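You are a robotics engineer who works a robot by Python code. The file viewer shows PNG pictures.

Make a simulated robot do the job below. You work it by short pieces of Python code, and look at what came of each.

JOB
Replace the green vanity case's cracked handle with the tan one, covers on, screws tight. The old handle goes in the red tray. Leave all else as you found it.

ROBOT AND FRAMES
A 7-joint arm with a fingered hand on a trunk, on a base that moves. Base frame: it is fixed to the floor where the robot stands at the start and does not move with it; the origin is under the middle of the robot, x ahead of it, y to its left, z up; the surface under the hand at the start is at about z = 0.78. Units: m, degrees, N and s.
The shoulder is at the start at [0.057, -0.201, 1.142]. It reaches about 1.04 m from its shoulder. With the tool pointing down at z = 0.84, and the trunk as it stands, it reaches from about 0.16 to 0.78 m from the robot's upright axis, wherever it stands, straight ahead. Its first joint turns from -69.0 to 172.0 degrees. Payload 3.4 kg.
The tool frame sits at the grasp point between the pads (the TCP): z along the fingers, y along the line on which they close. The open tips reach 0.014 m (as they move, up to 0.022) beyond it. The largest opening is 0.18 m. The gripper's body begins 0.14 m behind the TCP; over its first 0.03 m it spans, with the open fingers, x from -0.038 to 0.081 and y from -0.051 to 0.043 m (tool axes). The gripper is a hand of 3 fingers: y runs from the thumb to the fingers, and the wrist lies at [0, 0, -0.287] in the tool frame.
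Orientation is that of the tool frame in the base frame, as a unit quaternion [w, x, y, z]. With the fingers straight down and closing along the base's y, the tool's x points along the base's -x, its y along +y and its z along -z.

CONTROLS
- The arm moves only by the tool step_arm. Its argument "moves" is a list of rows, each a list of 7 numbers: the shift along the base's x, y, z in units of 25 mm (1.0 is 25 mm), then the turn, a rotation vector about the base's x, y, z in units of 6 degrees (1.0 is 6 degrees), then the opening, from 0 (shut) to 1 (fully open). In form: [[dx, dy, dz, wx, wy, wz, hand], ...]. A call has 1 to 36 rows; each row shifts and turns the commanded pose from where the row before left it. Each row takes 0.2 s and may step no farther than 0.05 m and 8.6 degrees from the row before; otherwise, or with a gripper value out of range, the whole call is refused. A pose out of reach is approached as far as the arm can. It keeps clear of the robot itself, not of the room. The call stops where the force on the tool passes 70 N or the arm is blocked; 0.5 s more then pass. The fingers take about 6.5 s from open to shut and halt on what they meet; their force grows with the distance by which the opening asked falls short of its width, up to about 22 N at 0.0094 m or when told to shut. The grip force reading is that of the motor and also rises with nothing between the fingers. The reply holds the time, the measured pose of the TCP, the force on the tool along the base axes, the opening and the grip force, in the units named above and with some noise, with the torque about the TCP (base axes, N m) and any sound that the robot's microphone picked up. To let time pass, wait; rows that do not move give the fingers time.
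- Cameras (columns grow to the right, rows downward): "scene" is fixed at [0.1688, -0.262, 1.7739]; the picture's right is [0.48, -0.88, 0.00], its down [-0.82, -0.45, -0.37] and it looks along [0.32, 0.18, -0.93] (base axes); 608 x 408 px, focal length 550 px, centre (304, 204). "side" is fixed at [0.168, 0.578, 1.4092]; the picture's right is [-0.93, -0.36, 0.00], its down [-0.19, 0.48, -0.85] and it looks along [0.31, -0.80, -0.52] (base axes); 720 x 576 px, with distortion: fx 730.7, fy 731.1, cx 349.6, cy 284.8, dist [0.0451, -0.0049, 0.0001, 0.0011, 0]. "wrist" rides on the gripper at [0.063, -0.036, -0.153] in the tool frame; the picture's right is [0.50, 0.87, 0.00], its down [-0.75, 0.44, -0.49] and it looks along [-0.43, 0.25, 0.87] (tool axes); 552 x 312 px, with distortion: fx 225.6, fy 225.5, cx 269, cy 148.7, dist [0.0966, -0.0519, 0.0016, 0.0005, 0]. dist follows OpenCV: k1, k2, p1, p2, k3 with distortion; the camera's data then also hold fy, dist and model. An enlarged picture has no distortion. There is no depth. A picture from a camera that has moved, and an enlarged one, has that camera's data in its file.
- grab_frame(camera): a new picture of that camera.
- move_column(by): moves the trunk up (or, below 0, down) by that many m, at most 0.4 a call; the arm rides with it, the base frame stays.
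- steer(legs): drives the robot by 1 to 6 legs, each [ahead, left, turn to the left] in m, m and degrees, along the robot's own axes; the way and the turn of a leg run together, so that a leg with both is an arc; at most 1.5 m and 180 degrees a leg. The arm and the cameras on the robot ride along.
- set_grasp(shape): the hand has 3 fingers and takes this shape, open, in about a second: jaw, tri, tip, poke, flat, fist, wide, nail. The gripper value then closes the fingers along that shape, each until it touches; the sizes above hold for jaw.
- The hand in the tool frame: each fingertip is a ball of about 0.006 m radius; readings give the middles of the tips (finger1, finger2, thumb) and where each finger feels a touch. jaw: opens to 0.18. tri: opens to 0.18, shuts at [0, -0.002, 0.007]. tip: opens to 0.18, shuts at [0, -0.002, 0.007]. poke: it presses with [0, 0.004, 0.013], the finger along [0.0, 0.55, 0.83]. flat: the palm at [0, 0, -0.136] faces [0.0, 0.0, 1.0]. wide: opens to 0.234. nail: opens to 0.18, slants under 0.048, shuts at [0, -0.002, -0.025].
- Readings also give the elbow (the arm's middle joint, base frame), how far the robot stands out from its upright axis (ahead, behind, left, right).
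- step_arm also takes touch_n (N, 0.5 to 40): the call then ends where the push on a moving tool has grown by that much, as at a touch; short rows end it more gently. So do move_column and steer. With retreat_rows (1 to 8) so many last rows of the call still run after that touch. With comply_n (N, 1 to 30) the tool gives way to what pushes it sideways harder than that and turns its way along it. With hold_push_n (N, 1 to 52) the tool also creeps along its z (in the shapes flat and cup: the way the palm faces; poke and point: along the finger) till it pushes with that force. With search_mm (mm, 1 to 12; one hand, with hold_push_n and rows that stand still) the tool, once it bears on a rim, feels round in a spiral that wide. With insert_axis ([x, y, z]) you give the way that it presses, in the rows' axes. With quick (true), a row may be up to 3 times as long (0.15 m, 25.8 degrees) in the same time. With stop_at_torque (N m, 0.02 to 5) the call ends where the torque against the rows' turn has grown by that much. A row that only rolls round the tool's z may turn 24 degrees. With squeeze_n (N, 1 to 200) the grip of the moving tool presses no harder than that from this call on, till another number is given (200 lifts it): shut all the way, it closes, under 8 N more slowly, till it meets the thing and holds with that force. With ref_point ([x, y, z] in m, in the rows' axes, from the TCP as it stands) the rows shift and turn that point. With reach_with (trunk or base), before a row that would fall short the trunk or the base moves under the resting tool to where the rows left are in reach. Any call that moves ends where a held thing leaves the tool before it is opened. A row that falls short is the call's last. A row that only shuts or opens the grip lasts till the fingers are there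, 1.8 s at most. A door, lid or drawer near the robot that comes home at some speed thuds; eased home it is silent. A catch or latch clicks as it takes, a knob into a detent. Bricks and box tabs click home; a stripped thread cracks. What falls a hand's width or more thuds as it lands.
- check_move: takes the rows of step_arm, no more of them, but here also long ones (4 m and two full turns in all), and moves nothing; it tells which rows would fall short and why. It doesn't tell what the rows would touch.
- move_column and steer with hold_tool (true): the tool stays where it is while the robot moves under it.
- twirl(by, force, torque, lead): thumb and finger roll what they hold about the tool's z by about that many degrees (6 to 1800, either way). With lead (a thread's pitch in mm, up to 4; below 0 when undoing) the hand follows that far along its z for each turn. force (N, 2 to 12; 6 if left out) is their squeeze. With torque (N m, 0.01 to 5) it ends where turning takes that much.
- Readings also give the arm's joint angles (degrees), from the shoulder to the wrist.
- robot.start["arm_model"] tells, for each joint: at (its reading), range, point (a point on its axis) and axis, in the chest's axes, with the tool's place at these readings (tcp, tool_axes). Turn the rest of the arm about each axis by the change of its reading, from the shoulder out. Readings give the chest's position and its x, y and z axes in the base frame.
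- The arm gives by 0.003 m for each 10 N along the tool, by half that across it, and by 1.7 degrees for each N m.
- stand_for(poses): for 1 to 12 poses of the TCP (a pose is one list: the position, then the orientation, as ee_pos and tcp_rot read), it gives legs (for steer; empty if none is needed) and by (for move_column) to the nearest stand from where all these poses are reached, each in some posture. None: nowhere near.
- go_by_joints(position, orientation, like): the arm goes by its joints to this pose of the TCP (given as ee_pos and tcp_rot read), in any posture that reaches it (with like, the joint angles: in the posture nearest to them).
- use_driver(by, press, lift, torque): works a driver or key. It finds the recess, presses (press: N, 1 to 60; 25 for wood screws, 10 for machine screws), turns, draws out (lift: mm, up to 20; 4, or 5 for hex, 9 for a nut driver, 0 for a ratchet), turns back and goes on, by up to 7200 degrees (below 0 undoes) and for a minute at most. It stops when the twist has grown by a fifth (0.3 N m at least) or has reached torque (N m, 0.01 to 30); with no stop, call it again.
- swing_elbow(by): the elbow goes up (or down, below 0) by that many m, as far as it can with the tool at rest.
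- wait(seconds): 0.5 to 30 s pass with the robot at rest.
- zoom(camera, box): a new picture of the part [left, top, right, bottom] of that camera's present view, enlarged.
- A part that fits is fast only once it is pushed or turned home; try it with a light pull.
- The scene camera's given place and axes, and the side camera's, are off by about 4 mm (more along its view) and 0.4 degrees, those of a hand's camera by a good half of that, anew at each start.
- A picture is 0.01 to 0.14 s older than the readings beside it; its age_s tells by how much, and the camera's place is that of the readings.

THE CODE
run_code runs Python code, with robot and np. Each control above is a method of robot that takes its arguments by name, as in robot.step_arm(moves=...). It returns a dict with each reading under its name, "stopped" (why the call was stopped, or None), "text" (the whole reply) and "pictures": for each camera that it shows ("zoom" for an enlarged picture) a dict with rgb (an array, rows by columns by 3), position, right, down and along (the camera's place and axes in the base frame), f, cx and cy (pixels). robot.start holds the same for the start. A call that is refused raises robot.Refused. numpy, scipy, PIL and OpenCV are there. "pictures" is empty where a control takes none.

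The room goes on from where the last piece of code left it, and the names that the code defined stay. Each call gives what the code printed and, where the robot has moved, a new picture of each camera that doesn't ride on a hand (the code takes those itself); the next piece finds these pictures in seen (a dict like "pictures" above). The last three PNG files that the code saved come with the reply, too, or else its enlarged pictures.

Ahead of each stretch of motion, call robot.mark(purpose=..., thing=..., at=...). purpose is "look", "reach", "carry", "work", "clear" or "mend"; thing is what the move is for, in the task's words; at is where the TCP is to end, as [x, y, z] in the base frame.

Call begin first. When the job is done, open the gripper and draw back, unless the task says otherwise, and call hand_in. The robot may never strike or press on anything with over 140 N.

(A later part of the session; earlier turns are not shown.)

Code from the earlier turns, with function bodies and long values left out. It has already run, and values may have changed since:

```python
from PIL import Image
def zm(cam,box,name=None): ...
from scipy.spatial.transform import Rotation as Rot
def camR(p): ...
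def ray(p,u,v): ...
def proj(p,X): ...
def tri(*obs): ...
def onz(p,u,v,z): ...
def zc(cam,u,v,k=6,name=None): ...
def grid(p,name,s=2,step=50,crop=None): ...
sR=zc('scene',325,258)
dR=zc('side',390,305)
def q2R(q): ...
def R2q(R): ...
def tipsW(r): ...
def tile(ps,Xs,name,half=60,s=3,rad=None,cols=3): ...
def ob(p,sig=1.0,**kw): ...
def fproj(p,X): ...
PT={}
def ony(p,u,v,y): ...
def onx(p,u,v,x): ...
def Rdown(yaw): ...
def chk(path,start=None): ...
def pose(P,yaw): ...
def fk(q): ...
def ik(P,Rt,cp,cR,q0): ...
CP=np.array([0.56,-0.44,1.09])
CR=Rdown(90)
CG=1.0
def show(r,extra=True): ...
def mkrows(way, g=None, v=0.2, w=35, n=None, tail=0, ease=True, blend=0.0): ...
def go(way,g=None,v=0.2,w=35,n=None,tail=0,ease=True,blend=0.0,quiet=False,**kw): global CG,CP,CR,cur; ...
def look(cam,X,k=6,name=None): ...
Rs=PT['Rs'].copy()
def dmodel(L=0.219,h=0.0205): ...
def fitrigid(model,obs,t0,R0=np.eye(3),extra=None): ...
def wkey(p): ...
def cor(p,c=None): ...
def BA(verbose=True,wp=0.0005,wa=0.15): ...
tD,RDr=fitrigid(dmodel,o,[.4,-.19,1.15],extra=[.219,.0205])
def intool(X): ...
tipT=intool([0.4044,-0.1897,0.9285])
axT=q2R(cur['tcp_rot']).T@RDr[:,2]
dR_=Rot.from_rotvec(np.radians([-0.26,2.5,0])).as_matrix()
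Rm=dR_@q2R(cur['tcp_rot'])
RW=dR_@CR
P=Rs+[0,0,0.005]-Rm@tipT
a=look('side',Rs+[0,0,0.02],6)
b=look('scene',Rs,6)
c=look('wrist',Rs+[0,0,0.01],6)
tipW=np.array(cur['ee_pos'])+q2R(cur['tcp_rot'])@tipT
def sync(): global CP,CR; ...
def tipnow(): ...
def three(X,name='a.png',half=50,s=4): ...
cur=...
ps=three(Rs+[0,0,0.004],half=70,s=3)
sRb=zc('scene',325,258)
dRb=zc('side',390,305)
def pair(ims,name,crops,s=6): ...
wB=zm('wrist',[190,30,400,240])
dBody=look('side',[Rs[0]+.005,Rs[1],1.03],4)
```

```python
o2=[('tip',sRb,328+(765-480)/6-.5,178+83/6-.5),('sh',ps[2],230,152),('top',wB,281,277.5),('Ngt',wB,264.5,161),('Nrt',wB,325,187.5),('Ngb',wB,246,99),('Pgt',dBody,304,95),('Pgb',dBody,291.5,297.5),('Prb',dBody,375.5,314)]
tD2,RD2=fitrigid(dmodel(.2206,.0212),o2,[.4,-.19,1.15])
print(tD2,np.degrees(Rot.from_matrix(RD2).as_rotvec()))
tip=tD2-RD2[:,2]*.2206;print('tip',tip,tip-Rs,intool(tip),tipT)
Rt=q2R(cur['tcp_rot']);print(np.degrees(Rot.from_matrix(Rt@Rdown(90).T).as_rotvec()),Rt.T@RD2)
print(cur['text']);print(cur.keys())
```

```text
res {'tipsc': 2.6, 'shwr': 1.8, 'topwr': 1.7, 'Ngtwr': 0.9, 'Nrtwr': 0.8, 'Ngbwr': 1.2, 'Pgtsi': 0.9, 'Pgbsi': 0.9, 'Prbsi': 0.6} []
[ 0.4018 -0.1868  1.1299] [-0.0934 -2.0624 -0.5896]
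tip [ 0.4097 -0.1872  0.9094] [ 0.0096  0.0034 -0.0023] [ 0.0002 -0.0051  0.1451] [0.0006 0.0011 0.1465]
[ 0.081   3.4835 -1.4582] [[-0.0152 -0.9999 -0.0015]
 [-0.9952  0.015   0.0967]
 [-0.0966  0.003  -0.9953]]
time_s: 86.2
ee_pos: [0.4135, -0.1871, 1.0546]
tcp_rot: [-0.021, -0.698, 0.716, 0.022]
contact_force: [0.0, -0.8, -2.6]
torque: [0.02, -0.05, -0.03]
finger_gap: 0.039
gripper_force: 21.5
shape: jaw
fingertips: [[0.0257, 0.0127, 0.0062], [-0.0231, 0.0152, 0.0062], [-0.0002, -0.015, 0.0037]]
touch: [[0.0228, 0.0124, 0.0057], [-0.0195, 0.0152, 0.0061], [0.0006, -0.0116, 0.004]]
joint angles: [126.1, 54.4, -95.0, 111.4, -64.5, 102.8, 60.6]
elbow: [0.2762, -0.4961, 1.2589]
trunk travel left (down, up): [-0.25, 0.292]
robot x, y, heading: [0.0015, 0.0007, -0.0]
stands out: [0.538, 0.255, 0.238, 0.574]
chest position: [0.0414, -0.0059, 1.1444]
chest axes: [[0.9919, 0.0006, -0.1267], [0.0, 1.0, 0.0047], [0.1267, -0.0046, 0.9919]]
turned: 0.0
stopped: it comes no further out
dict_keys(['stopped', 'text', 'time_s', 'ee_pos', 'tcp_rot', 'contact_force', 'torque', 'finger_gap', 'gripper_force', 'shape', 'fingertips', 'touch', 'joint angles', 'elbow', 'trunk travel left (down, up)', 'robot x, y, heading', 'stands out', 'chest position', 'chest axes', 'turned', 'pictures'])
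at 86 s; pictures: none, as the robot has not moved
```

```python
Rs=PT['Rs'].copy();Ls=PT['Ls'].copy()
tipT=intool(tip);DinT=q2R(cur['tcp_rot']).T@RD2
def upright(R,DinT):
    a=(R@DinT)[:,2];ax=np.cross(a,[0,0,1]);return Rot.from_rotvec(ax).as_matrix()@R
RW=upright(CR,DinT)
P=Rs+[0,0,0.002]-RW@tipT
robot.mark(purpose='mend',thing='driver bit back into the right screw',at=[float(x) for x in P])
go([(CP+[0,0,0.007],None),(P+[0,0,0.002],RW),(P,RW)],v=0.02,w=5,tail=1)
print(tipnow()-Rs)
ps=three(tipnow())
```

```text
time_s: 87.8
ee_pos: [0.4101, -0.1901, 1.0597]
tcp_rot: [-0.033, -0.697, 0.716, 0.037]
contact_force: [-0.3, -0.3, -3.8]
torque: [0.0, -0.04, -0.02]
finger_gap: 0.039
gripper_force: 21.8
fingertips: [[0.0257, 0.0127, 0.0062], [-0.0231, 0.0152, 0.0062], [-0.0002, -0.015, 0.0037]]
touch: [[0.0229, 0.0127, 0.0056], [-0.0195, 0.0151, 0.006], [0.0001, -0.012, 0.0039]]
joint angles: [125.8, 54.3, -94.9, 110.0, -63.0, 104.3, 59.9]
joints allow a turn about the tool's z of: [120.0, -230.0]
rows 7 err mm [-0.2  0.2  0.2] deg [ 0.16  0.12 -0.09]
[-0.0006  0.0006  0.0022]
at 88 s; pictures: scene, side, a.png
```

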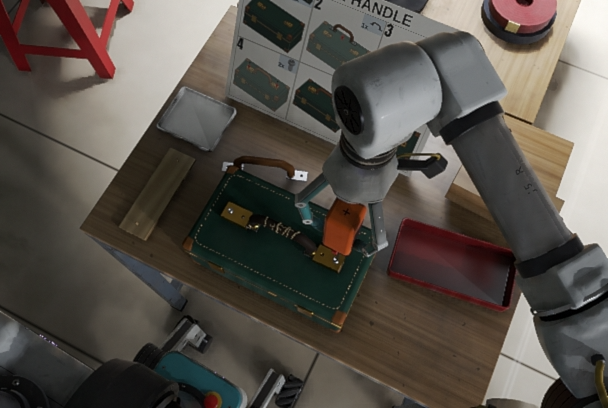

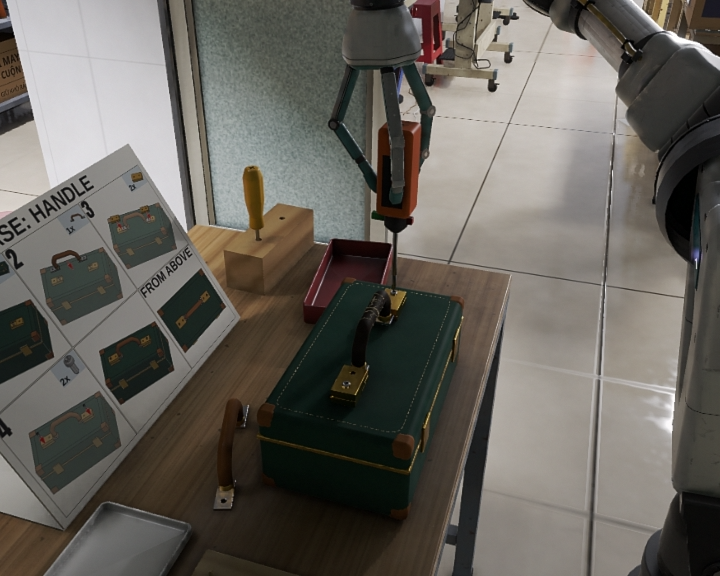

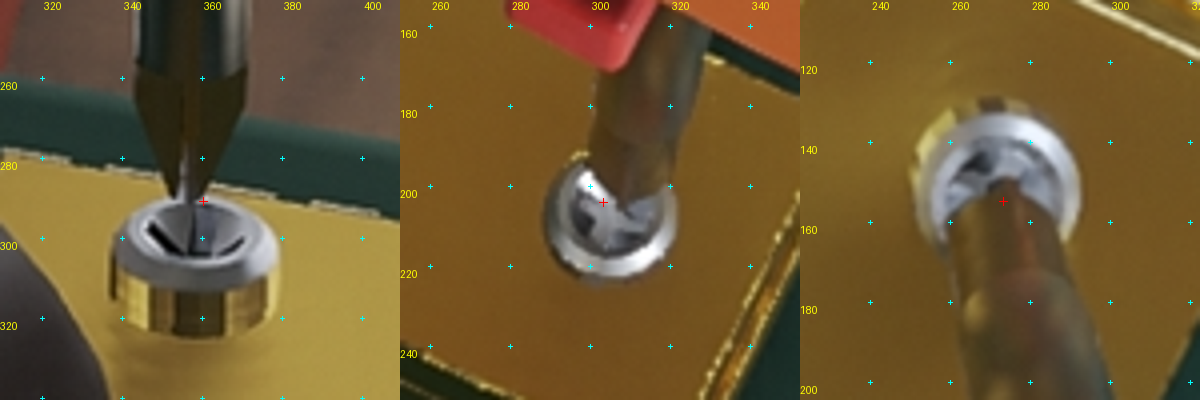

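```python
tip,res=tri((cor(ps[0]),356,291),(cor(ps[1]),307,205));print(tip-Rs,res)
tipT=intool(tip)
d=Rs-tip;d[2]=0
go([(CP+d+[0,0,-0.002],None),(CP+d+[0,0,-0.0065],None)],v=0.01,tail=2)
print(tipnow()-Rs)
ps=three(Rs+[0,0,0.003])
```

```text
[ 0.0003 -0.0002  0.0014] [0.0004, 0.0004]
time_s: 89.3
ee_pos: [0.4104, -0.1901, 1.0552]
tcp_rot: [-0.033, -0.697, 0.716, 0.037]
contact_force: [-0.1, -0.5, 3.6]
mean force: [0.23, -0.54, 2.47]
torque: [0.01, 0.06, 0.0]
finger_gap: 0.0389
gripper_force: 22.5
fingertips: [[0.0257, 0.0127, 0.0062], [-0.0231, 0.0152, 0.0062], [-0.0002, -0.015, 0.0037]]
touch: [[0.023, 0.0126, 0.0062], [-0.0187, 0.0146, 0.0056], [-0.0003, -0.0118, 0.0039]]
joint angles: [125.3, 54.5, -95.0, 110.3, -63.4, 104.0, 59.8]
joints allow a turn about the tool's z of: [120.0, -230.0]
rows 7 err mm [ 0.4 -0.1  2.2] deg [ 0.16  0.12 -0.09]
[ 0.0006 -0.0002 -0.0031]
at 89 s; pictures: scene, side, a.png
```

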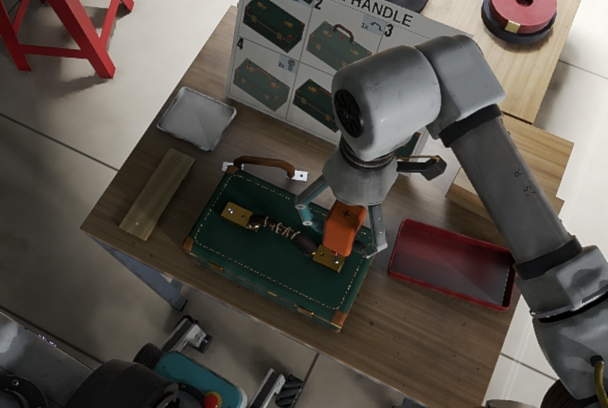

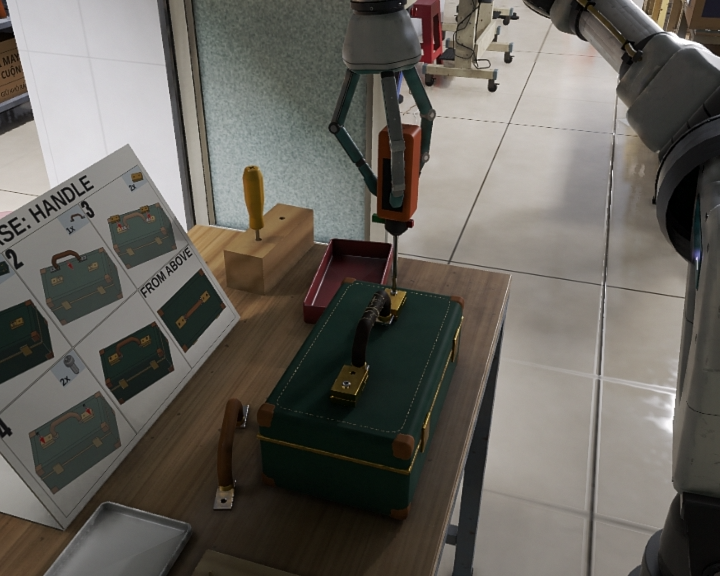

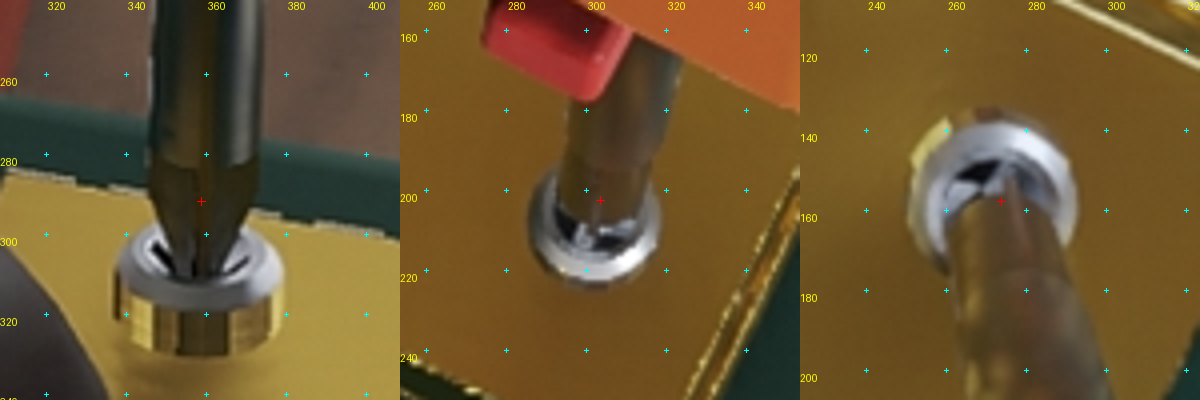

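```python
def brief(r): print(r['time_s'],'tip',np.round((np.array(r['ee_pos'])+q2R(r['tcp_rot'])@tipT-S_)*1000,1),'F',r['contact_force'],r.get('mean force'),'T',r['torque'],r['fingertips'],r['stopped'],{k:r[k] for k in r if 'sound' in k or 'hear' in k})
S_=Rs
kw=dict(hold_push_n=15,insert_axis=[0,0,-1])
try: cur=robot.step_arm(moves=[[0]*7]*5,**kw)
except robot.Refused as ex:
    print(ex);kw=dict(hold_push_n=15);cur=robot.step_arm(moves=[[0]*7]*5,**kw)
brief(cur);zs=[cur['ee_pos'][2]]
for i in range(6):
    cur=robot.step_arm(moves=[[0]*7]*5,**kw);brief(cur);zs.append(cur['ee_pos'][2])
    if zs[-1]-zs[-2]<0.0004 or cur['stopped']: break
show(cur)
back=max(0,cur['contact_force'][2]-1)*0.00035
cur=robot.step_arm(moves=[[0,0,back/.025,0,0,0,0]]);brief(cur);sync()
ps=three(Rs+[0,0,0.004],half=70,s=3)
```

```text
90.5 tip [-0.4  0.1 -3.2] F [0.5, 0.5, 12.8] [0.37, -0.07, 9.38] T [0.01, 0.08, -0.01] [[0.0242, 0.0146, 0.0062], [-0.022, 0.0139, 0.0056], [-0.0002, -0.015, 0.0037]] None {}
92.2 tip [ 0.3 -0.3 -2. ] F [-0.2, 0.5, 10.4] [0.82, 0.14, 13.68] T [0.02, 0.06, 0.0] [[0.0265, 0.0129, 0.0061], [-0.0229, 0.0155, 0.0058], [-0.0002, -0.015, 0.0037]] None {}
93.7 tip [ 0.9 -0.  -2. ] F [0.2, 0.4, 11.9] [0.55, 0.03, 11.43] T [-0.05, 0.05, 0.0] [[0.0264, 0.0142, 0.0053], [-0.0229, 0.0155, 0.0058], [-0.0002, -0.015, 0.0037]] None {}
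time_s: 93.7
ee_pos: [0.4101, -0.1897, 1.0564]
tcp_rot: [-0.032, -0.696, 0.716, 0.035]
contact_force: [0.2, 0.4, 11.9]
mean force: [0.55, 0.03, 11.43]
torque: [-0.05, 0.05, 0.0]
finger_gap: 0.0389
gripper_force: 22.1
fingertips: [[0.0264, 0.0142, 0.0053], [-0.0229, 0.0155, 0.0058], [-0.0002, -0.015, 0.0037]]
touch: [[0.0218, 0.0139, 0.0054], [-0.0207, 0.0149, 0.0059], [0.0001, -0.0129, 0.004]]
joint angles: [125.3, 54.4, -94.7, 110.1, -63.3, 104.2, 59.8]
joints allow a turn about the tool's z of: [120.0, -230.0]
94.5 tip [ 0.5 -0.2  0.2] F [-0.1, -0.1, 5.0] None T [-0.04, 0.02, -0.02] [[0.0269, 0.0132, 0.0061], [-0.0226, 0.0153, 0.0064], [-0.0002, -0.015, 0.0037]] None {}
at 97 s; pictures: scene, side, a.png
```

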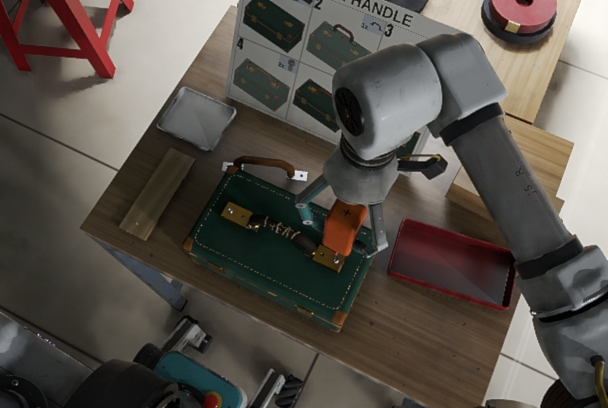

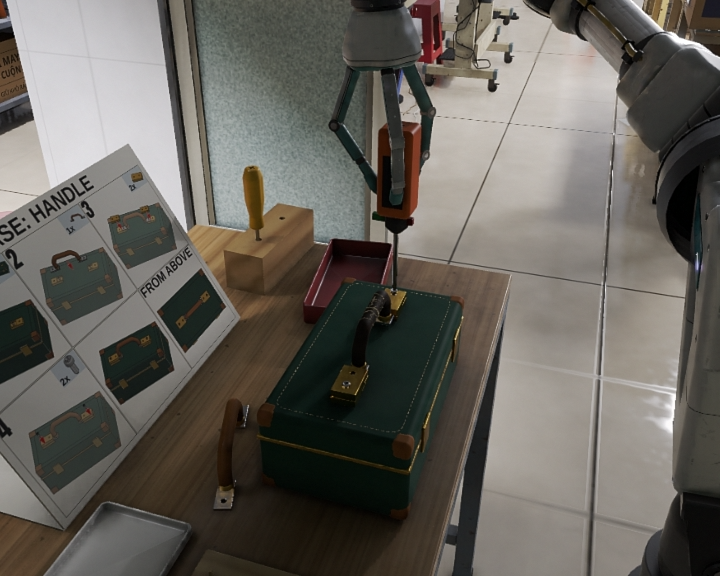

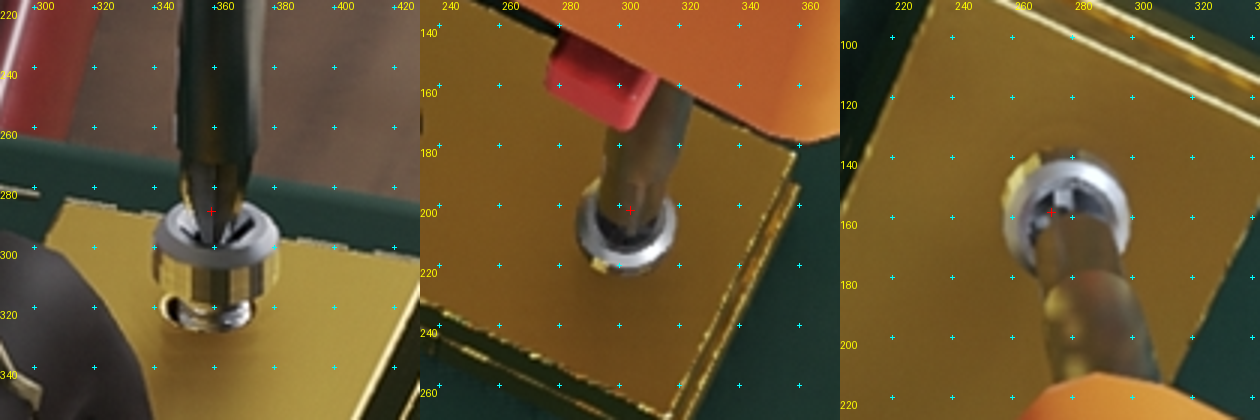

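```python
sRb=zc('scene',325,258);dRb=zc('side',390,305);dRc=zc('side',390,305)
pair([sR,sRb],'a.png',[(215,110,440,300)]*2,s=3)
pair([dR,dRb,dRc],'b.png',[(325,150,465,250)]*3,s=5)
```

```text
at 102 s; pictures: a.png, b.png
```

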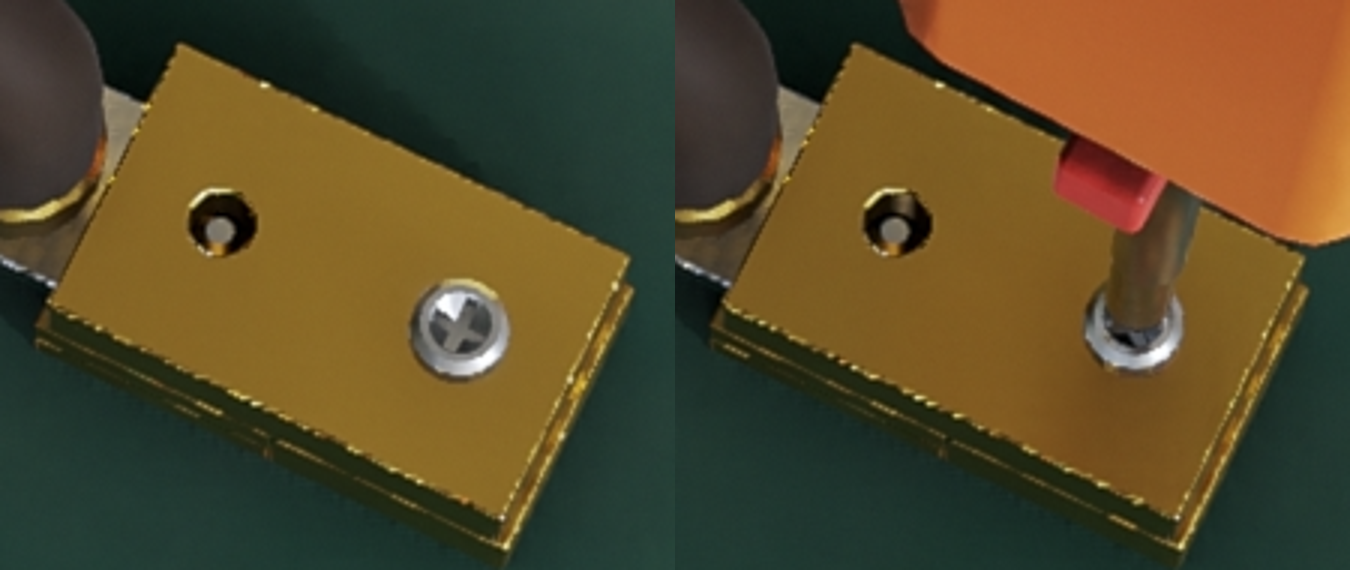

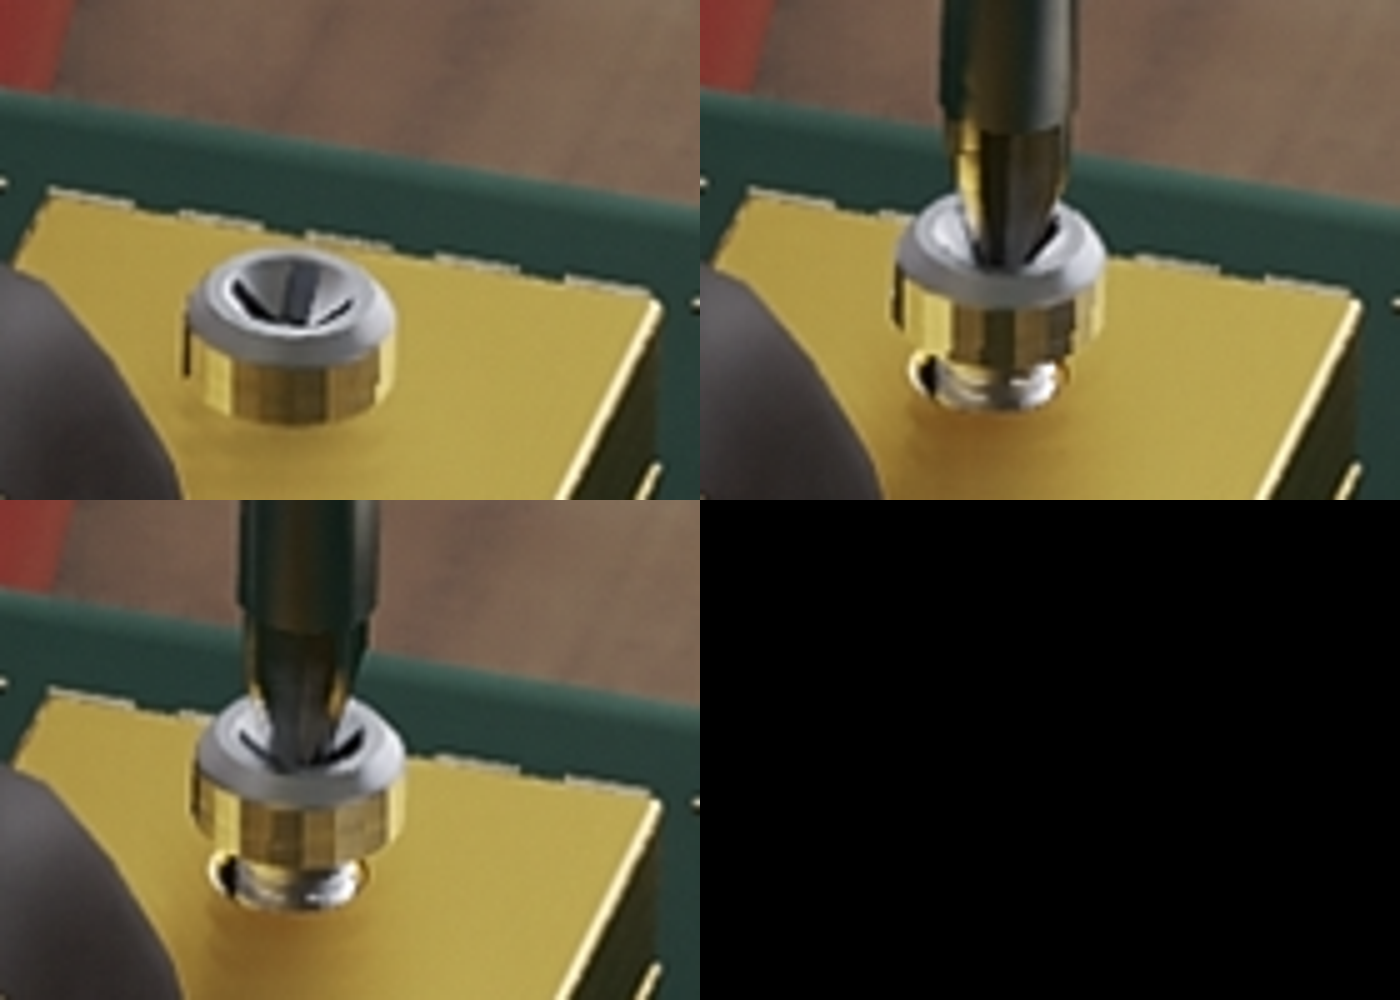

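```python
robot.mark(purpose='clear',thing='driver bit off the right screw',at=[float(x) for x in CP+[0,-0.008,0.004]])
CP=CP-[0,0,0.0024];CR=RW
go([(CP+[0,0,0.0055],None)],n=2,tail=2)
print(tipnow()-Rs)
ps=three(Rs+[0,0,0.004],half=50,s=4)
```

```text
time_s: 103.4
ee_pos: [0.4116, -0.1912, 1.0602]
tcp_rot: [-0.033, -0.697, 0.715, 0.037]
contact_force: [0.3, -0.9, -3.6]
mean force: [0.02, -0.05, -3.06]
torque: [0.01, -0.02, 0.02]
finger_gap: 0.0388
gripper_force: 22.2
fingertips: [[0.0269, 0.0132, 0.0061], [-0.023, 0.0153, 0.0065], [-0.0002, -0.015, 0.0037]]
touch: [[0.0228, 0.0133, 0.0069], [-0.0189, 0.0151, 0.0068], [0.0, -0.0121, 0.0031]]
joint angles: [125.6, 54.3, -94.4, 109.8, -63.0, 104.7, 59.8]
joints allow a turn about the tool's z of: [120.0, -230.0]
rows 4 err mm [ 1.3 -1.1 -1.4] deg [ 0.17  0.13 -0.01]
[ 0.0018 -0.0013  0.0019]
at 103 s; pictures: scene, side, a.png
```

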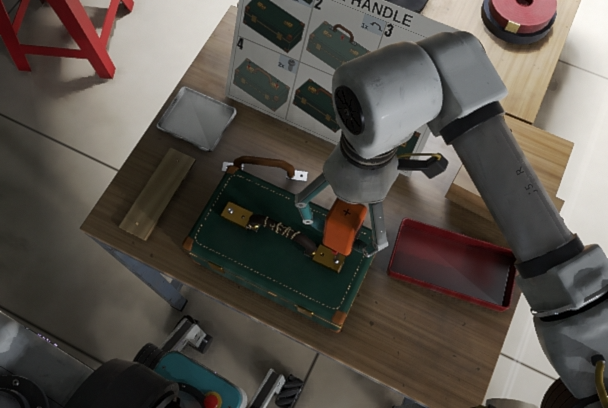

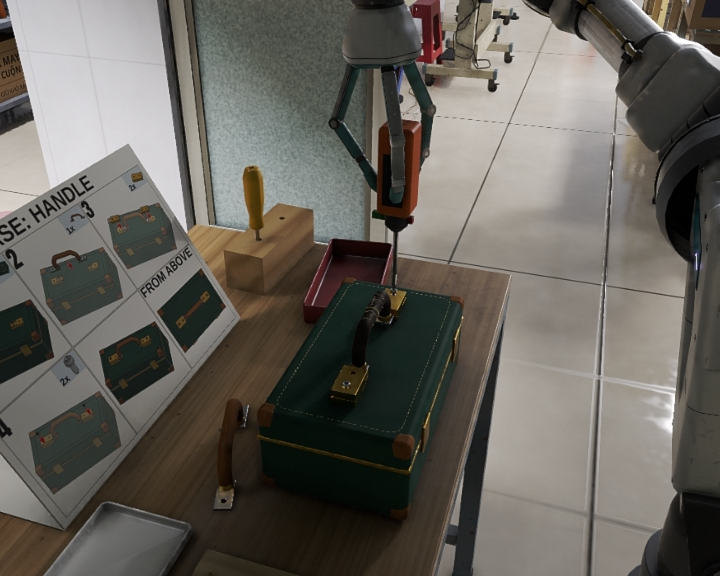

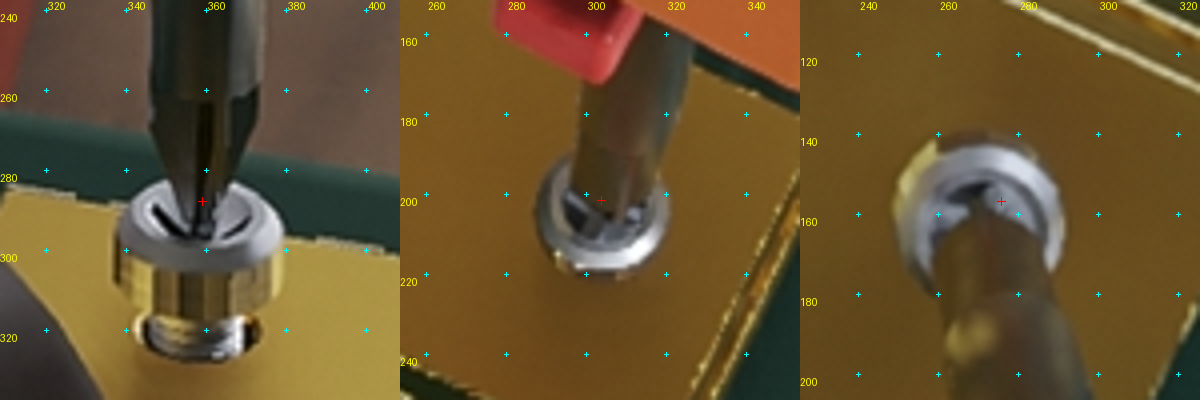

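```python
tip,res=tri((cor(ps[0]),359.5,296),(cor(ps[1]),304,207));print(tip-Rs,res,intool(tip),tipT)
print('handle top bound',[ony(cor(dR),315,198,y)[2] for y in(-0.12,-0.13,-0.14)])
t_=intool(tip);tipT=np.array([t_[0],t_[1],tipT[2]])
sync()
P=Ls+[0,0,0.003]-RW@tipT;up=0.968-(RW@tipT)[2]
robot.mark(purpose='carry',thing='electric driver to the left screw',at=[float(x) for x in P])
go([([CP[0],CP[1],up-0.012],RW),([CP[0],CP[1]+0.03,up],RW),([P[0],P[1]-0.03,up],RW),([P[0],P[1],up-0.015],RW),(P,RW)],v=0.12,blend=0.015,tail=1)
print(tipnow()-Ls)
ps=three(tipnow())
```

```text
[-0.0003 -0.0005  0.0016] [0.0003, 0.0003] [ 0.0003 -0.0039  0.1464] [ 0.001  -0.006   0.1459]
handle top bound [np.float64(0.9570592974206951), np.float64(0.9505601641537273), np.float64(0.9440610308867596)]
time_s: 106.9
ee_pos: [0.4007, 0.0054, 1.063]
tcp_rot: [-0.033, -0.697, 0.715, 0.037]
contact_force: [-0.4, -0.4, -3.3]
torque: [-0.03, 0.0, 0.03]
finger_gap: 0.0386
gripper_force: 21.5
fingertips: [[0.0253, 0.0139, 0.0071], [-0.0239, 0.013, 0.0073], [-0.0002, -0.015, 0.0037]]
touch: [[0.0208, 0.0139, 0.0064], [-0.021, 0.0132, 0.0065], [-0.0001, -0.0113, 0.0059]]
joint angles: [125.6, 26.5, -94.3, 102.6, -58.0, 94.0, 77.7]
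joints allow a turn about the tool's z of: [130.0, -260.0]
rows 16 err mm [-0.9  0.5  1.8] deg [ 0.17  0.13 -0.01]
[-0.0012  0.0009  0.0049]
at 107 s; pictures: scene, side, a.png
```

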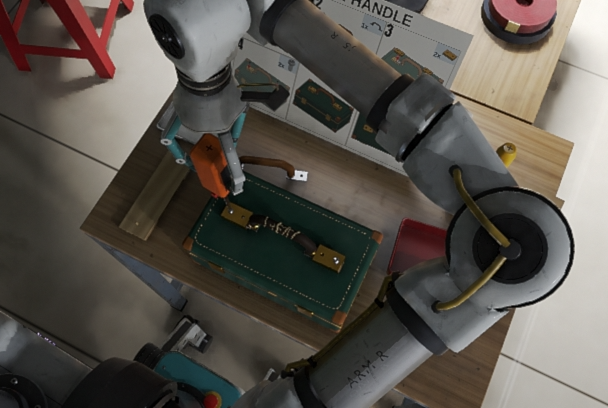

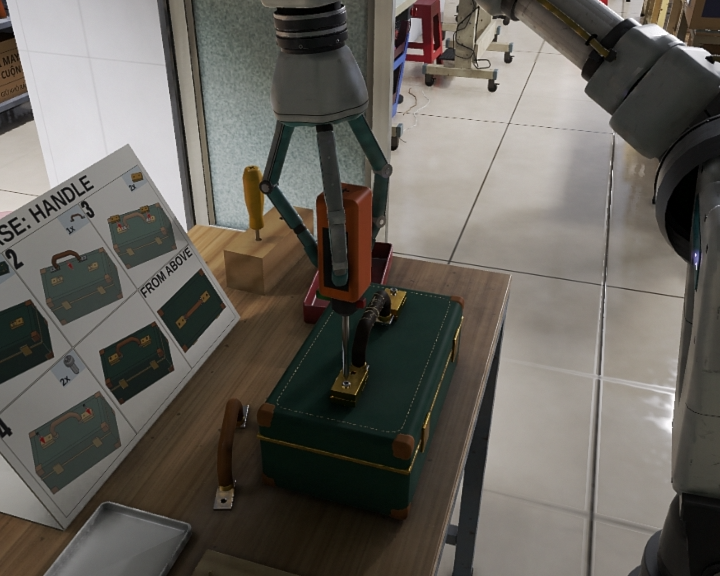

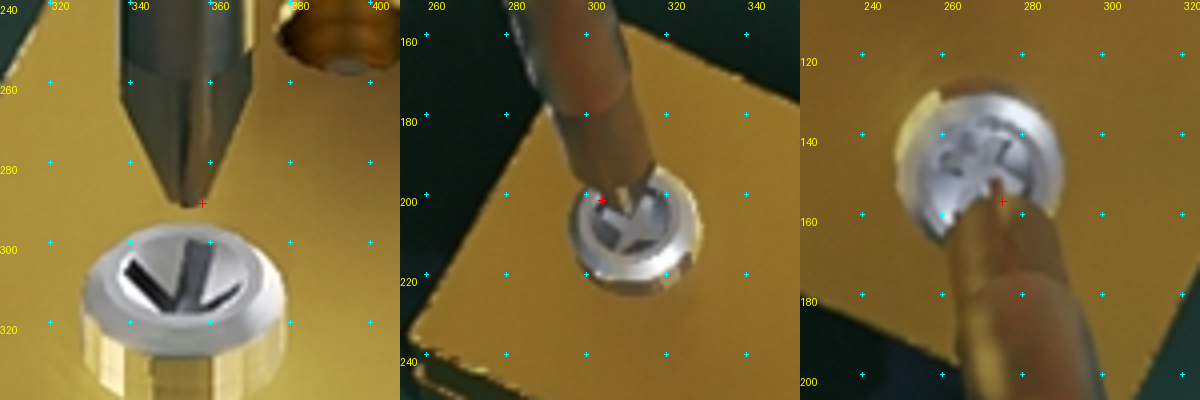

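```python
CP=CP+np.array([-1.3,1.1,1.4])*1e-3
tip,res=tri((cor(ps[0]),353.5,290.5),(cor(ps[1]),309.5,203.5));print(tip-Ls,res)
tipT=intool(tip);S_=Ls
d=Ls-tip
robot.mark(purpose='work',thing='undo the left screw',at=[float(x) for x in CP+d])
go([(CP+d+[0,0,0.0005],None),(CP+d+[0,0,-0.0048],None)],v=0.015,tail=1,quiet=True);brief(cur)
if (tipnow()-Ls)[2]<-0.002:
    cur=robot.step_arm(moves=[[0]*7]*15,**kw);brief(cur)
    hs=[look('side',Ls+[0,0,0.004],6)]
    cur=robot.step_arm(moves=[[0]*7]*4,**kw);brief(cur)
    hs.append(look('side',Ls+[0,0,0.004],6))
    f_=cur['mean force'][2]+3.1
    CP=np.array([CP[0],CP[1],cur['ee_pos'][2]-f_*0.0003])
    go([(CP+[0,0,0.0095],None)],n=2,tail=1,quiet=True);brief(cur)
    hs.append(look('side',Ls+[0,0,0.004],6))
    tile([cor(h) for h in hs],[Ls+[0,0,0.0028]]*3,'b.png',half=50,s=4)
ps=three(Ls+[0,0,0.0028])
```

```text
[-0.0002 -0.0002  0.0035] [0.0004, 0.0004]
rows 5 err mm [-1.2 -0.2  1.2] deg [ 0.17  0.13 -0.01]
108.0 tip [-1.7  0.5 -4. ] F [1.0, 0.0, 1.4] None T [-0.02, -0.04, 0.0] [[0.0263, 0.0118, 0.0076], [-0.0218, 0.0159, 0.0068], [-0.0002, -0.015, 0.0037]] None {}
111.2 tip [-1.5  0.5 -2.5] F [-0.2, 1.1, 11.2] [0.52, 0.07, 11.75] T [0.02, 0.11, -0.01] [[0.0256, 0.0121, 0.0055], [-0.0229, 0.0149, 0.0057], [-0.0002, -0.015, 0.0037]] None {}
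112.9 tip [-1.7  0.3 -2.5] F [0.3, -0.8, 11.4] [0.34, 0.29, 12.22] T [0.0, 0.05, -0.01] [[0.0256, 0.0121, 0.0055], [-0.0229, 0.0149, 0.0057], [-0.0002, -0.015, 0.0037]] None {}
rows 3 err mm [ 0.8 -1.1 -1.4] deg [ 0.08  0.05 -0.01]
114.7 tip [ 0.5 -0.7  1. ] F [-0.4, 0.3, -3.6] None T [-0.04, -0.02, 0.04] [[0.0258, 0.0133, 0.0071], [-0.0215, 0.0157, 0.0067], [-0.0002, -0.015, 0.0037]] None {}
at 115 s; pictures: scene, side, b.png, a.png
```

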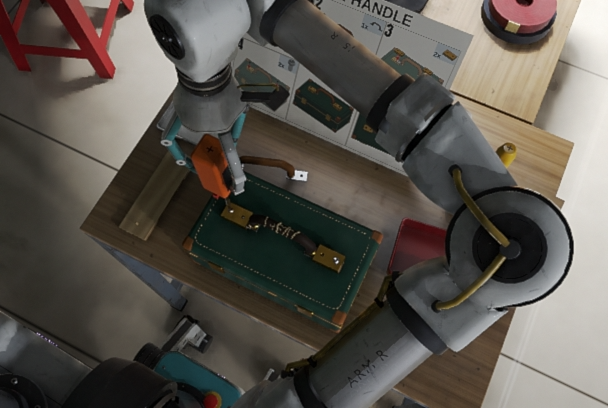

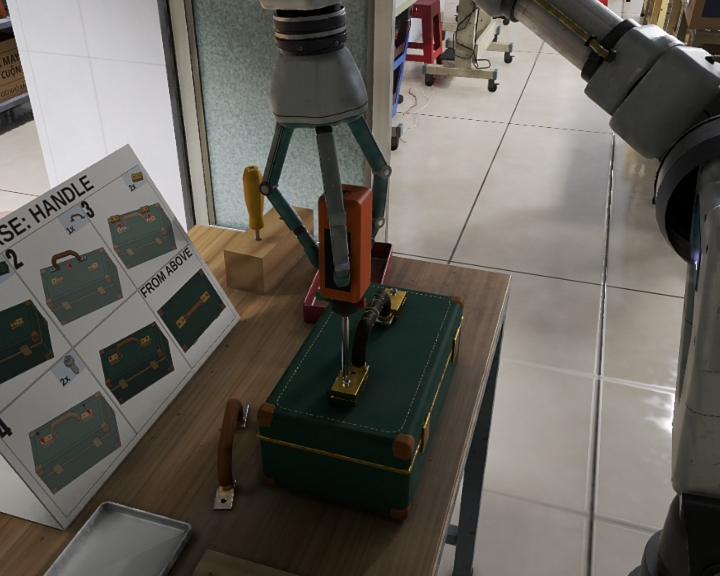

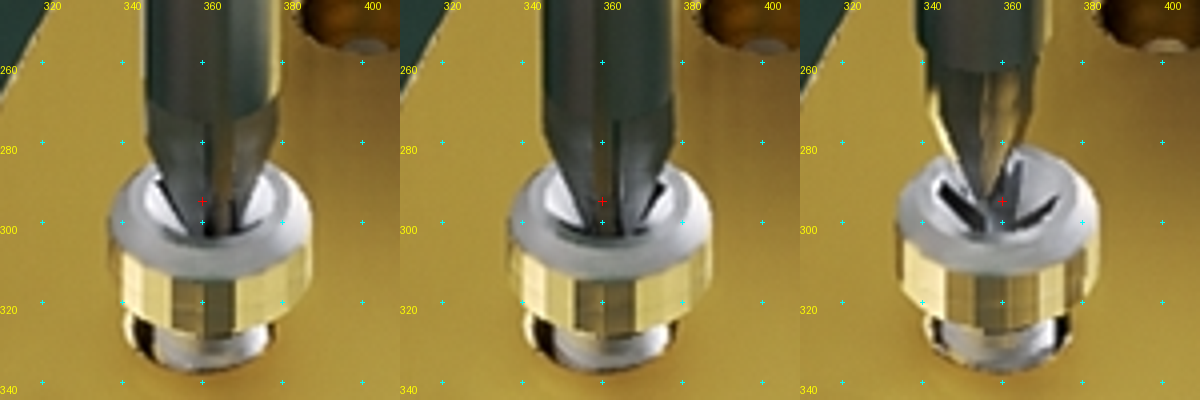

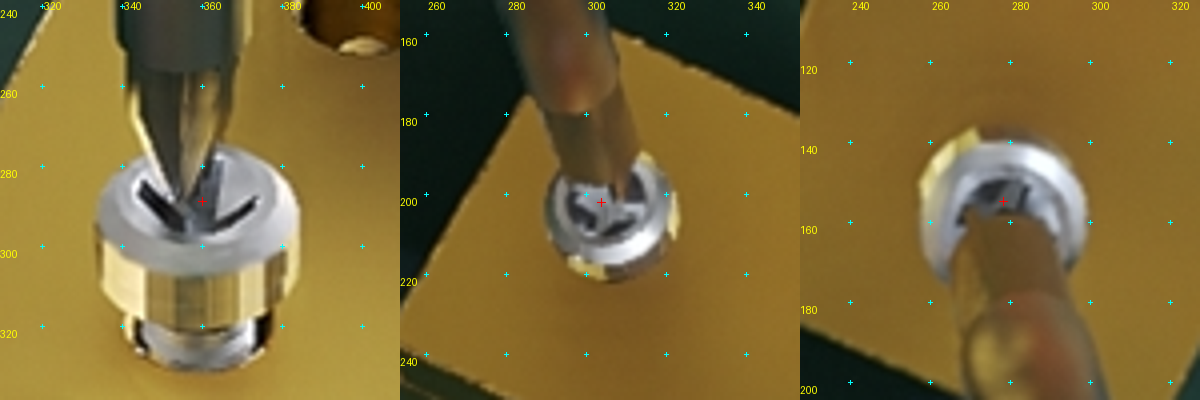

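```python
Eh=PT['Eh'].copy()
tipT=np.array([0.0003,-0.0045,0.1460])
off=RW@tipT
P=Eh+[0,0,0.008]-off;up=0.968-off[2]
robot.mark(purpose='carry',thing='electric driver back to its block',at=[float(P[0]),float(P[1]),0.933])
go([([CP[0],CP[1],up-0.015],RW),([CP[0]+0.05,CP[1]-0.05,up],RW),([0.60,-0.41,up],RW),([P[0],P[1],P[2]+0.04],RW),(P,RW)],v=0.18,blend=0.025,tail=1)
print(tipnow()-Eh)
ps=three(tipnow(),half=50,s=4)
wB=zm('wrist',[190,30,400,240]);wB['cam']='wrist';grid(wB,'b.png',2.5,20,(130,0,420,312))
```

```text
time_s: 120.6
ee_pos: [0.6925, -0.4442, 1.0055]
tcp_rot: [-0.034, -0.697, 0.716, 0.033]
contact_force: [0.8, -0.2, -2.2]
torque: [-0.01, -0.03, -0.02]
finger_gap: 0.0384
gripper_force: 22.0
fingertips: [[0.0251, 0.0133, 0.0073], [-0.0224, 0.0159, 0.0062], [-0.0002, -0.015, 0.0037]]
touch: [[0.0215, 0.0132, 0.0061], [-0.0195, 0.0148, 0.0068], [0.0, -0.0109, 0.0036]]
joint angles: [117.1, 38.4, -113.1, 31.2, -74.2, 103.1, -7.8]
joints allow a turn about the tool's z of: [180.0, -160.0]
rows 25 err mm [-1.3 -1.5  0.2] deg [-0.24 -0.11 -0.07]
[-0.0011 -0.0021  0.0082]
at 121 s; pictures: scene, side, a.png, b.png
```

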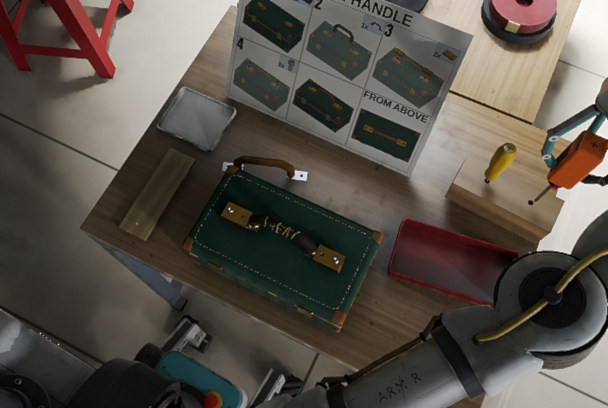

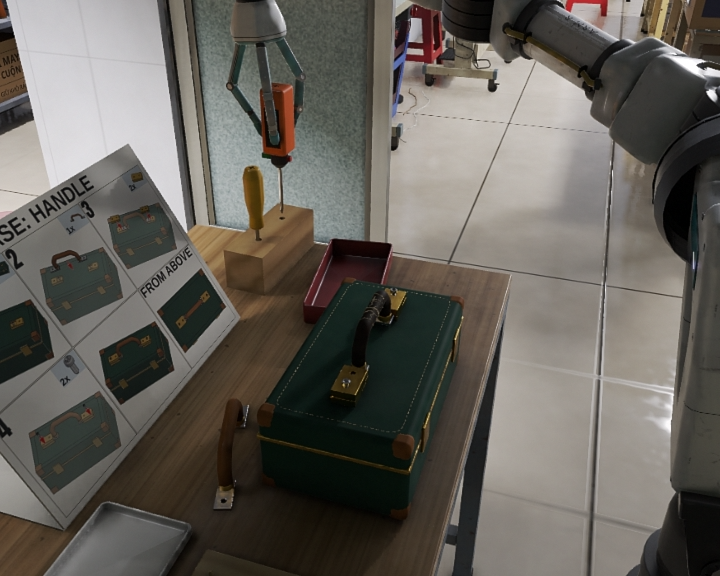

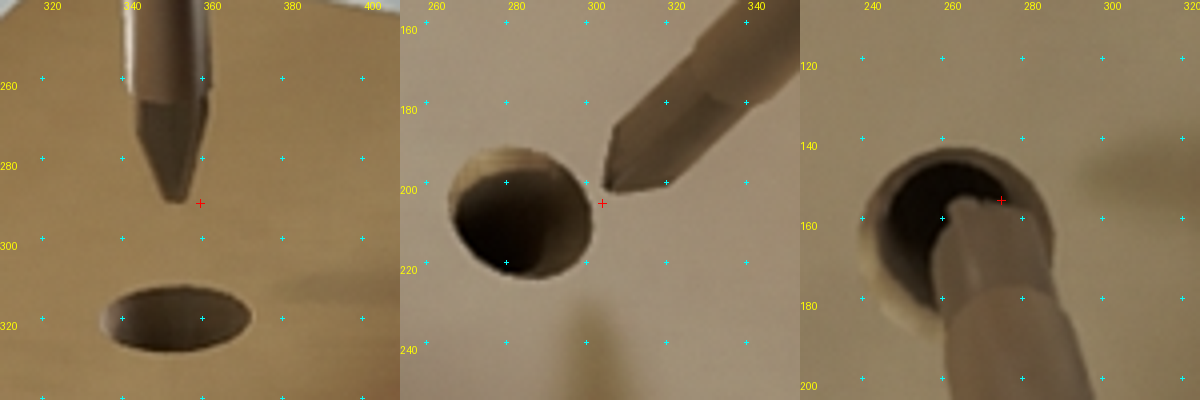

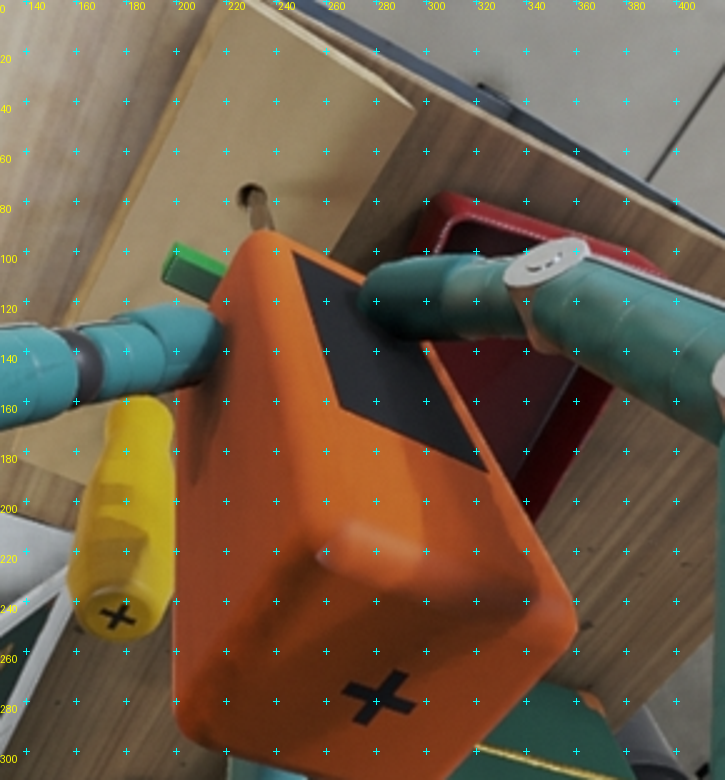

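```python
tip,res=tri((cor(ps[0]),353.5,290.5),(cor(ps[1]),305,201.5));h,res2=tri((cor(ps[0]),353.5,320),(cor(ps[1]),283.5,207.5));print(tip-h,res,res2,h)
print('wrist hole',onz(cor(ps[2]),264.5,166,h[2]))
d=h-tip;d[2]=0
S_=h;tipT=intool(tip)
P0=CP+d
go([(P0+[0,0,-0.007],None),(P0+[0,0,-0.076],None)],v=0.025,ease=False,touch_n=5);brief(cur)
```

```text
[ 0.001  -0.0035  0.0075] [0.0003, 0.0003] [0.0, 0.0] [ 0.6837 -0.4409  0.8522]
wrist hole [ 0.6826 -0.4399  0.8522]
time_s: 124.7
ee_pos: [0.6915, -0.4393, 0.9326]
tcp_rot: [-0.035, -0.697, 0.716, 0.033]
contact_force: [0.2, -0.9, -1.6]
torque: [-0.06, 0.0, 0.01]
finger_gap: 0.0385
gripper_force: 22.0
fingertips: [[0.0262, 0.0135, 0.0078], [-0.0224, 0.0159, 0.0062], [-0.0002, -0.015, 0.0037]]
touch: [[0.0219, 0.0141, 0.0074], [-0.0201, 0.015, 0.0073], [0.0002, -0.0123, 0.0042]]
joint angles: [112.0, 41.7, -112.0, 38.3, -74.6, 96.5, -3.9]
joints allow a turn about the tool's z of: [180.0, -160.0]
stopped in row 16: the force on the tool changed by as much as was asked; the commanded pose now lies on the row's line, as far along as the tool got
rows 16 err mm [-1.3 -0.1  3.3] deg [-0.32 -0.03 -0.07]
124.7 tip [ -0.2   1.2 -65.4] F [0.2, -0.9, -1.6] None T [-0.06, 0.0, 0.01] [[0.0262, 0.0135, 0.0078], [-0.0224, 0.0159, 0.0062], [-0.0002, -0.015, 0.0037]] stopped in row 16: the force on the tool changed by as much as was asked; the commanded pose now lies on the row's line, as far along as the tool got {}
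at 125 s; pictures: scene, side
```

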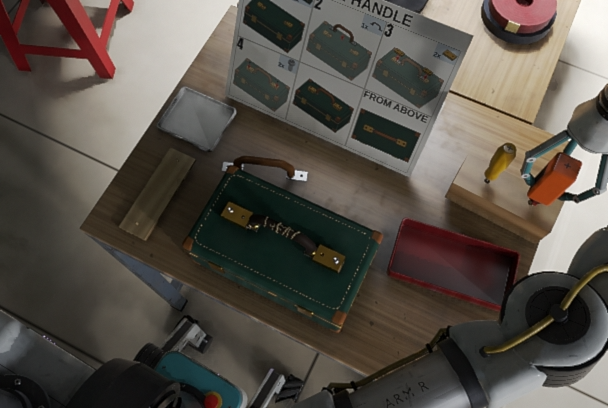

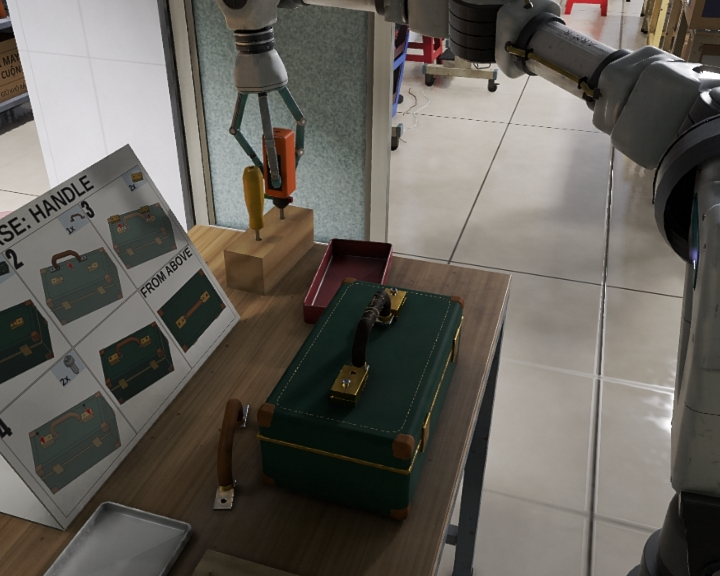

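```python
CP=np.array([P0[0],P0[1],cur['ee_pos'][2]]);CR=RW
def go(way,g=None,v=0.2,w=33,n=None,tail=0,ease=True,blend=0.0,quiet=False,**kw):
    global CP,CR,CG,cur
    rows,p,R=mkrows(way,g,v,w,n,tail,ease,blend)
    cur=robot.step_arm(moves=rows,**kw)
    CG=rows[-1][6]
    if cur['stopped']:
        import re
        m=re.search(r'row (\d+)',cur['stopped']);k=int(m.group(1)) if m else len(rows)
        A=np.array(rows)[:,:3]*.025;a=CP+A[:k-1].sum(0);dd=A[k-1]
        if np.linalg.norm(dd)>1e-9: dd=dd/np.linalg.norm(dd);CP=a+dd*((np.array(cur['ee_pos'])-a)@dd)
        else: CP=np.array(cur['ee_pos'])
        for r_ in rows[:k]: CR=Rot.from_rotvec(np.radians(np.array(r_[3:6])*6)).as_matrix()@CR
    else: CP,CR=p,R
    if not quiet or cur['stopped']: show(cur)
    print('rows',len(rows),'err mm',np.round((np.array(cur['ee_pos'])-CP)*1000,1),'deg',np.round(np.degrees(Rot.from_matrix(q2R(cur['tcp_rot'])@CR.T).as_rotvec()),2))
    return cur
ay=PT['Lp']-PT['Rp'];ay[2]=0;ay/=np.linalg.norm(ay);ax=np.cross(ay,[0,0,1]);az=np.array([0,0,1.])
YAW=np.degrees(np.arctan2(ax[1],ax[0]));print(YAW)
gR=(PT['Rof']+PT['Ron'])/2+ay*0.0175;gR[2]=0.9128
gL=(PT['Lof']+PT['Lon'])/2-ay*0.0175;gL[2]=0.9128
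print(gR,gL)
way=[([0.686,-0.4405,0.96],Rdown(88.6)),([0.686,-0.4405,1.045],Rdown(88.6)),([0.60,-0.39,1.045],Rdown(65)),(gR+[0.03,-0.025,0.07],Rdown(YAW+4)),(gR+[0,0,0.028],Rdown(YAW))]
rows,_,_=mkrows(way,0.37,v=0.17,w=33,blend=0.02);print(len(rows),robot.check_move(moves=rows)['text'])
robot.mark(purpose='clear',thing='electric driver',at=[0.686,-0.4405,1.045])
go([(CP,None)],g=0.37,n=1,quiet=True);print(cur['finger_gap'],cur['fingertips'])
robot.mark(purpose='reach',thing='right cover',at=[float(x) for x in gR])
go(way,g=lambda s,P:0.37 if s<0.4 else 0.26,v=0.17,w=33,blend=0.02)
print(tipsW(cur))
ps=[look('side',gR+[0,0,.005],6,'a.png'),look('wrist',gR,3,'b.png'),look('scene',gR,6,'c.png')]
```

```text
2.878830209110706
[ 0.401  -0.1833  0.9128] [ 0.3918 -0.0014  0.9128]
22 every row is in reach
fingertips at the last pose, as now bent (base frame): [[0.374, -0.171, 0.934], [0.423, -0.168, 0.934], [0.401, -0.199, 0.937]]
rows 1 err mm [ 0.5  0.1 -0.4] deg [-0.16 -0.03 -0.08]
0.0668 [[0.0348, 0.0197, 0.0066], [-0.0348, 0.0199, 0.0067], [0.0001, -0.039, 0.0062]]
time_s: 132.5
ee_pos: [0.3998, -0.1842, 0.9419]
tcp_rot: [-0.001, -0.024, 1.0, -0.001]
contact_force: [0.0, -1.1, 0.5]
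torque: [0.03, 0.0, 0.03]
finger_gap: 0.0466
gripper_force: 0.0
fingertips: [[0.025, 0.0132, 0.0066], [-0.0263, 0.0139, 0.0068], [0.0004, -0.0296, 0.0068]]
joint angles: [130.4, 56.8, -114.2, 123.4, -73.2, 84.4, 149.2]
joints allow a turn about the tool's z of: [20.0, -320.0]
rows 22 err mm [-1.2 -0.9  1.1] deg [-0.12  0.11 -0.13]
[[ 0.3742 -0.1722  0.9353]
 [ 0.4254 -0.1691  0.935 ]
 [ 0.4008 -0.2138  0.9352]]
at 133 s; pictures: scene, side, a.png, b.png, c.png
```

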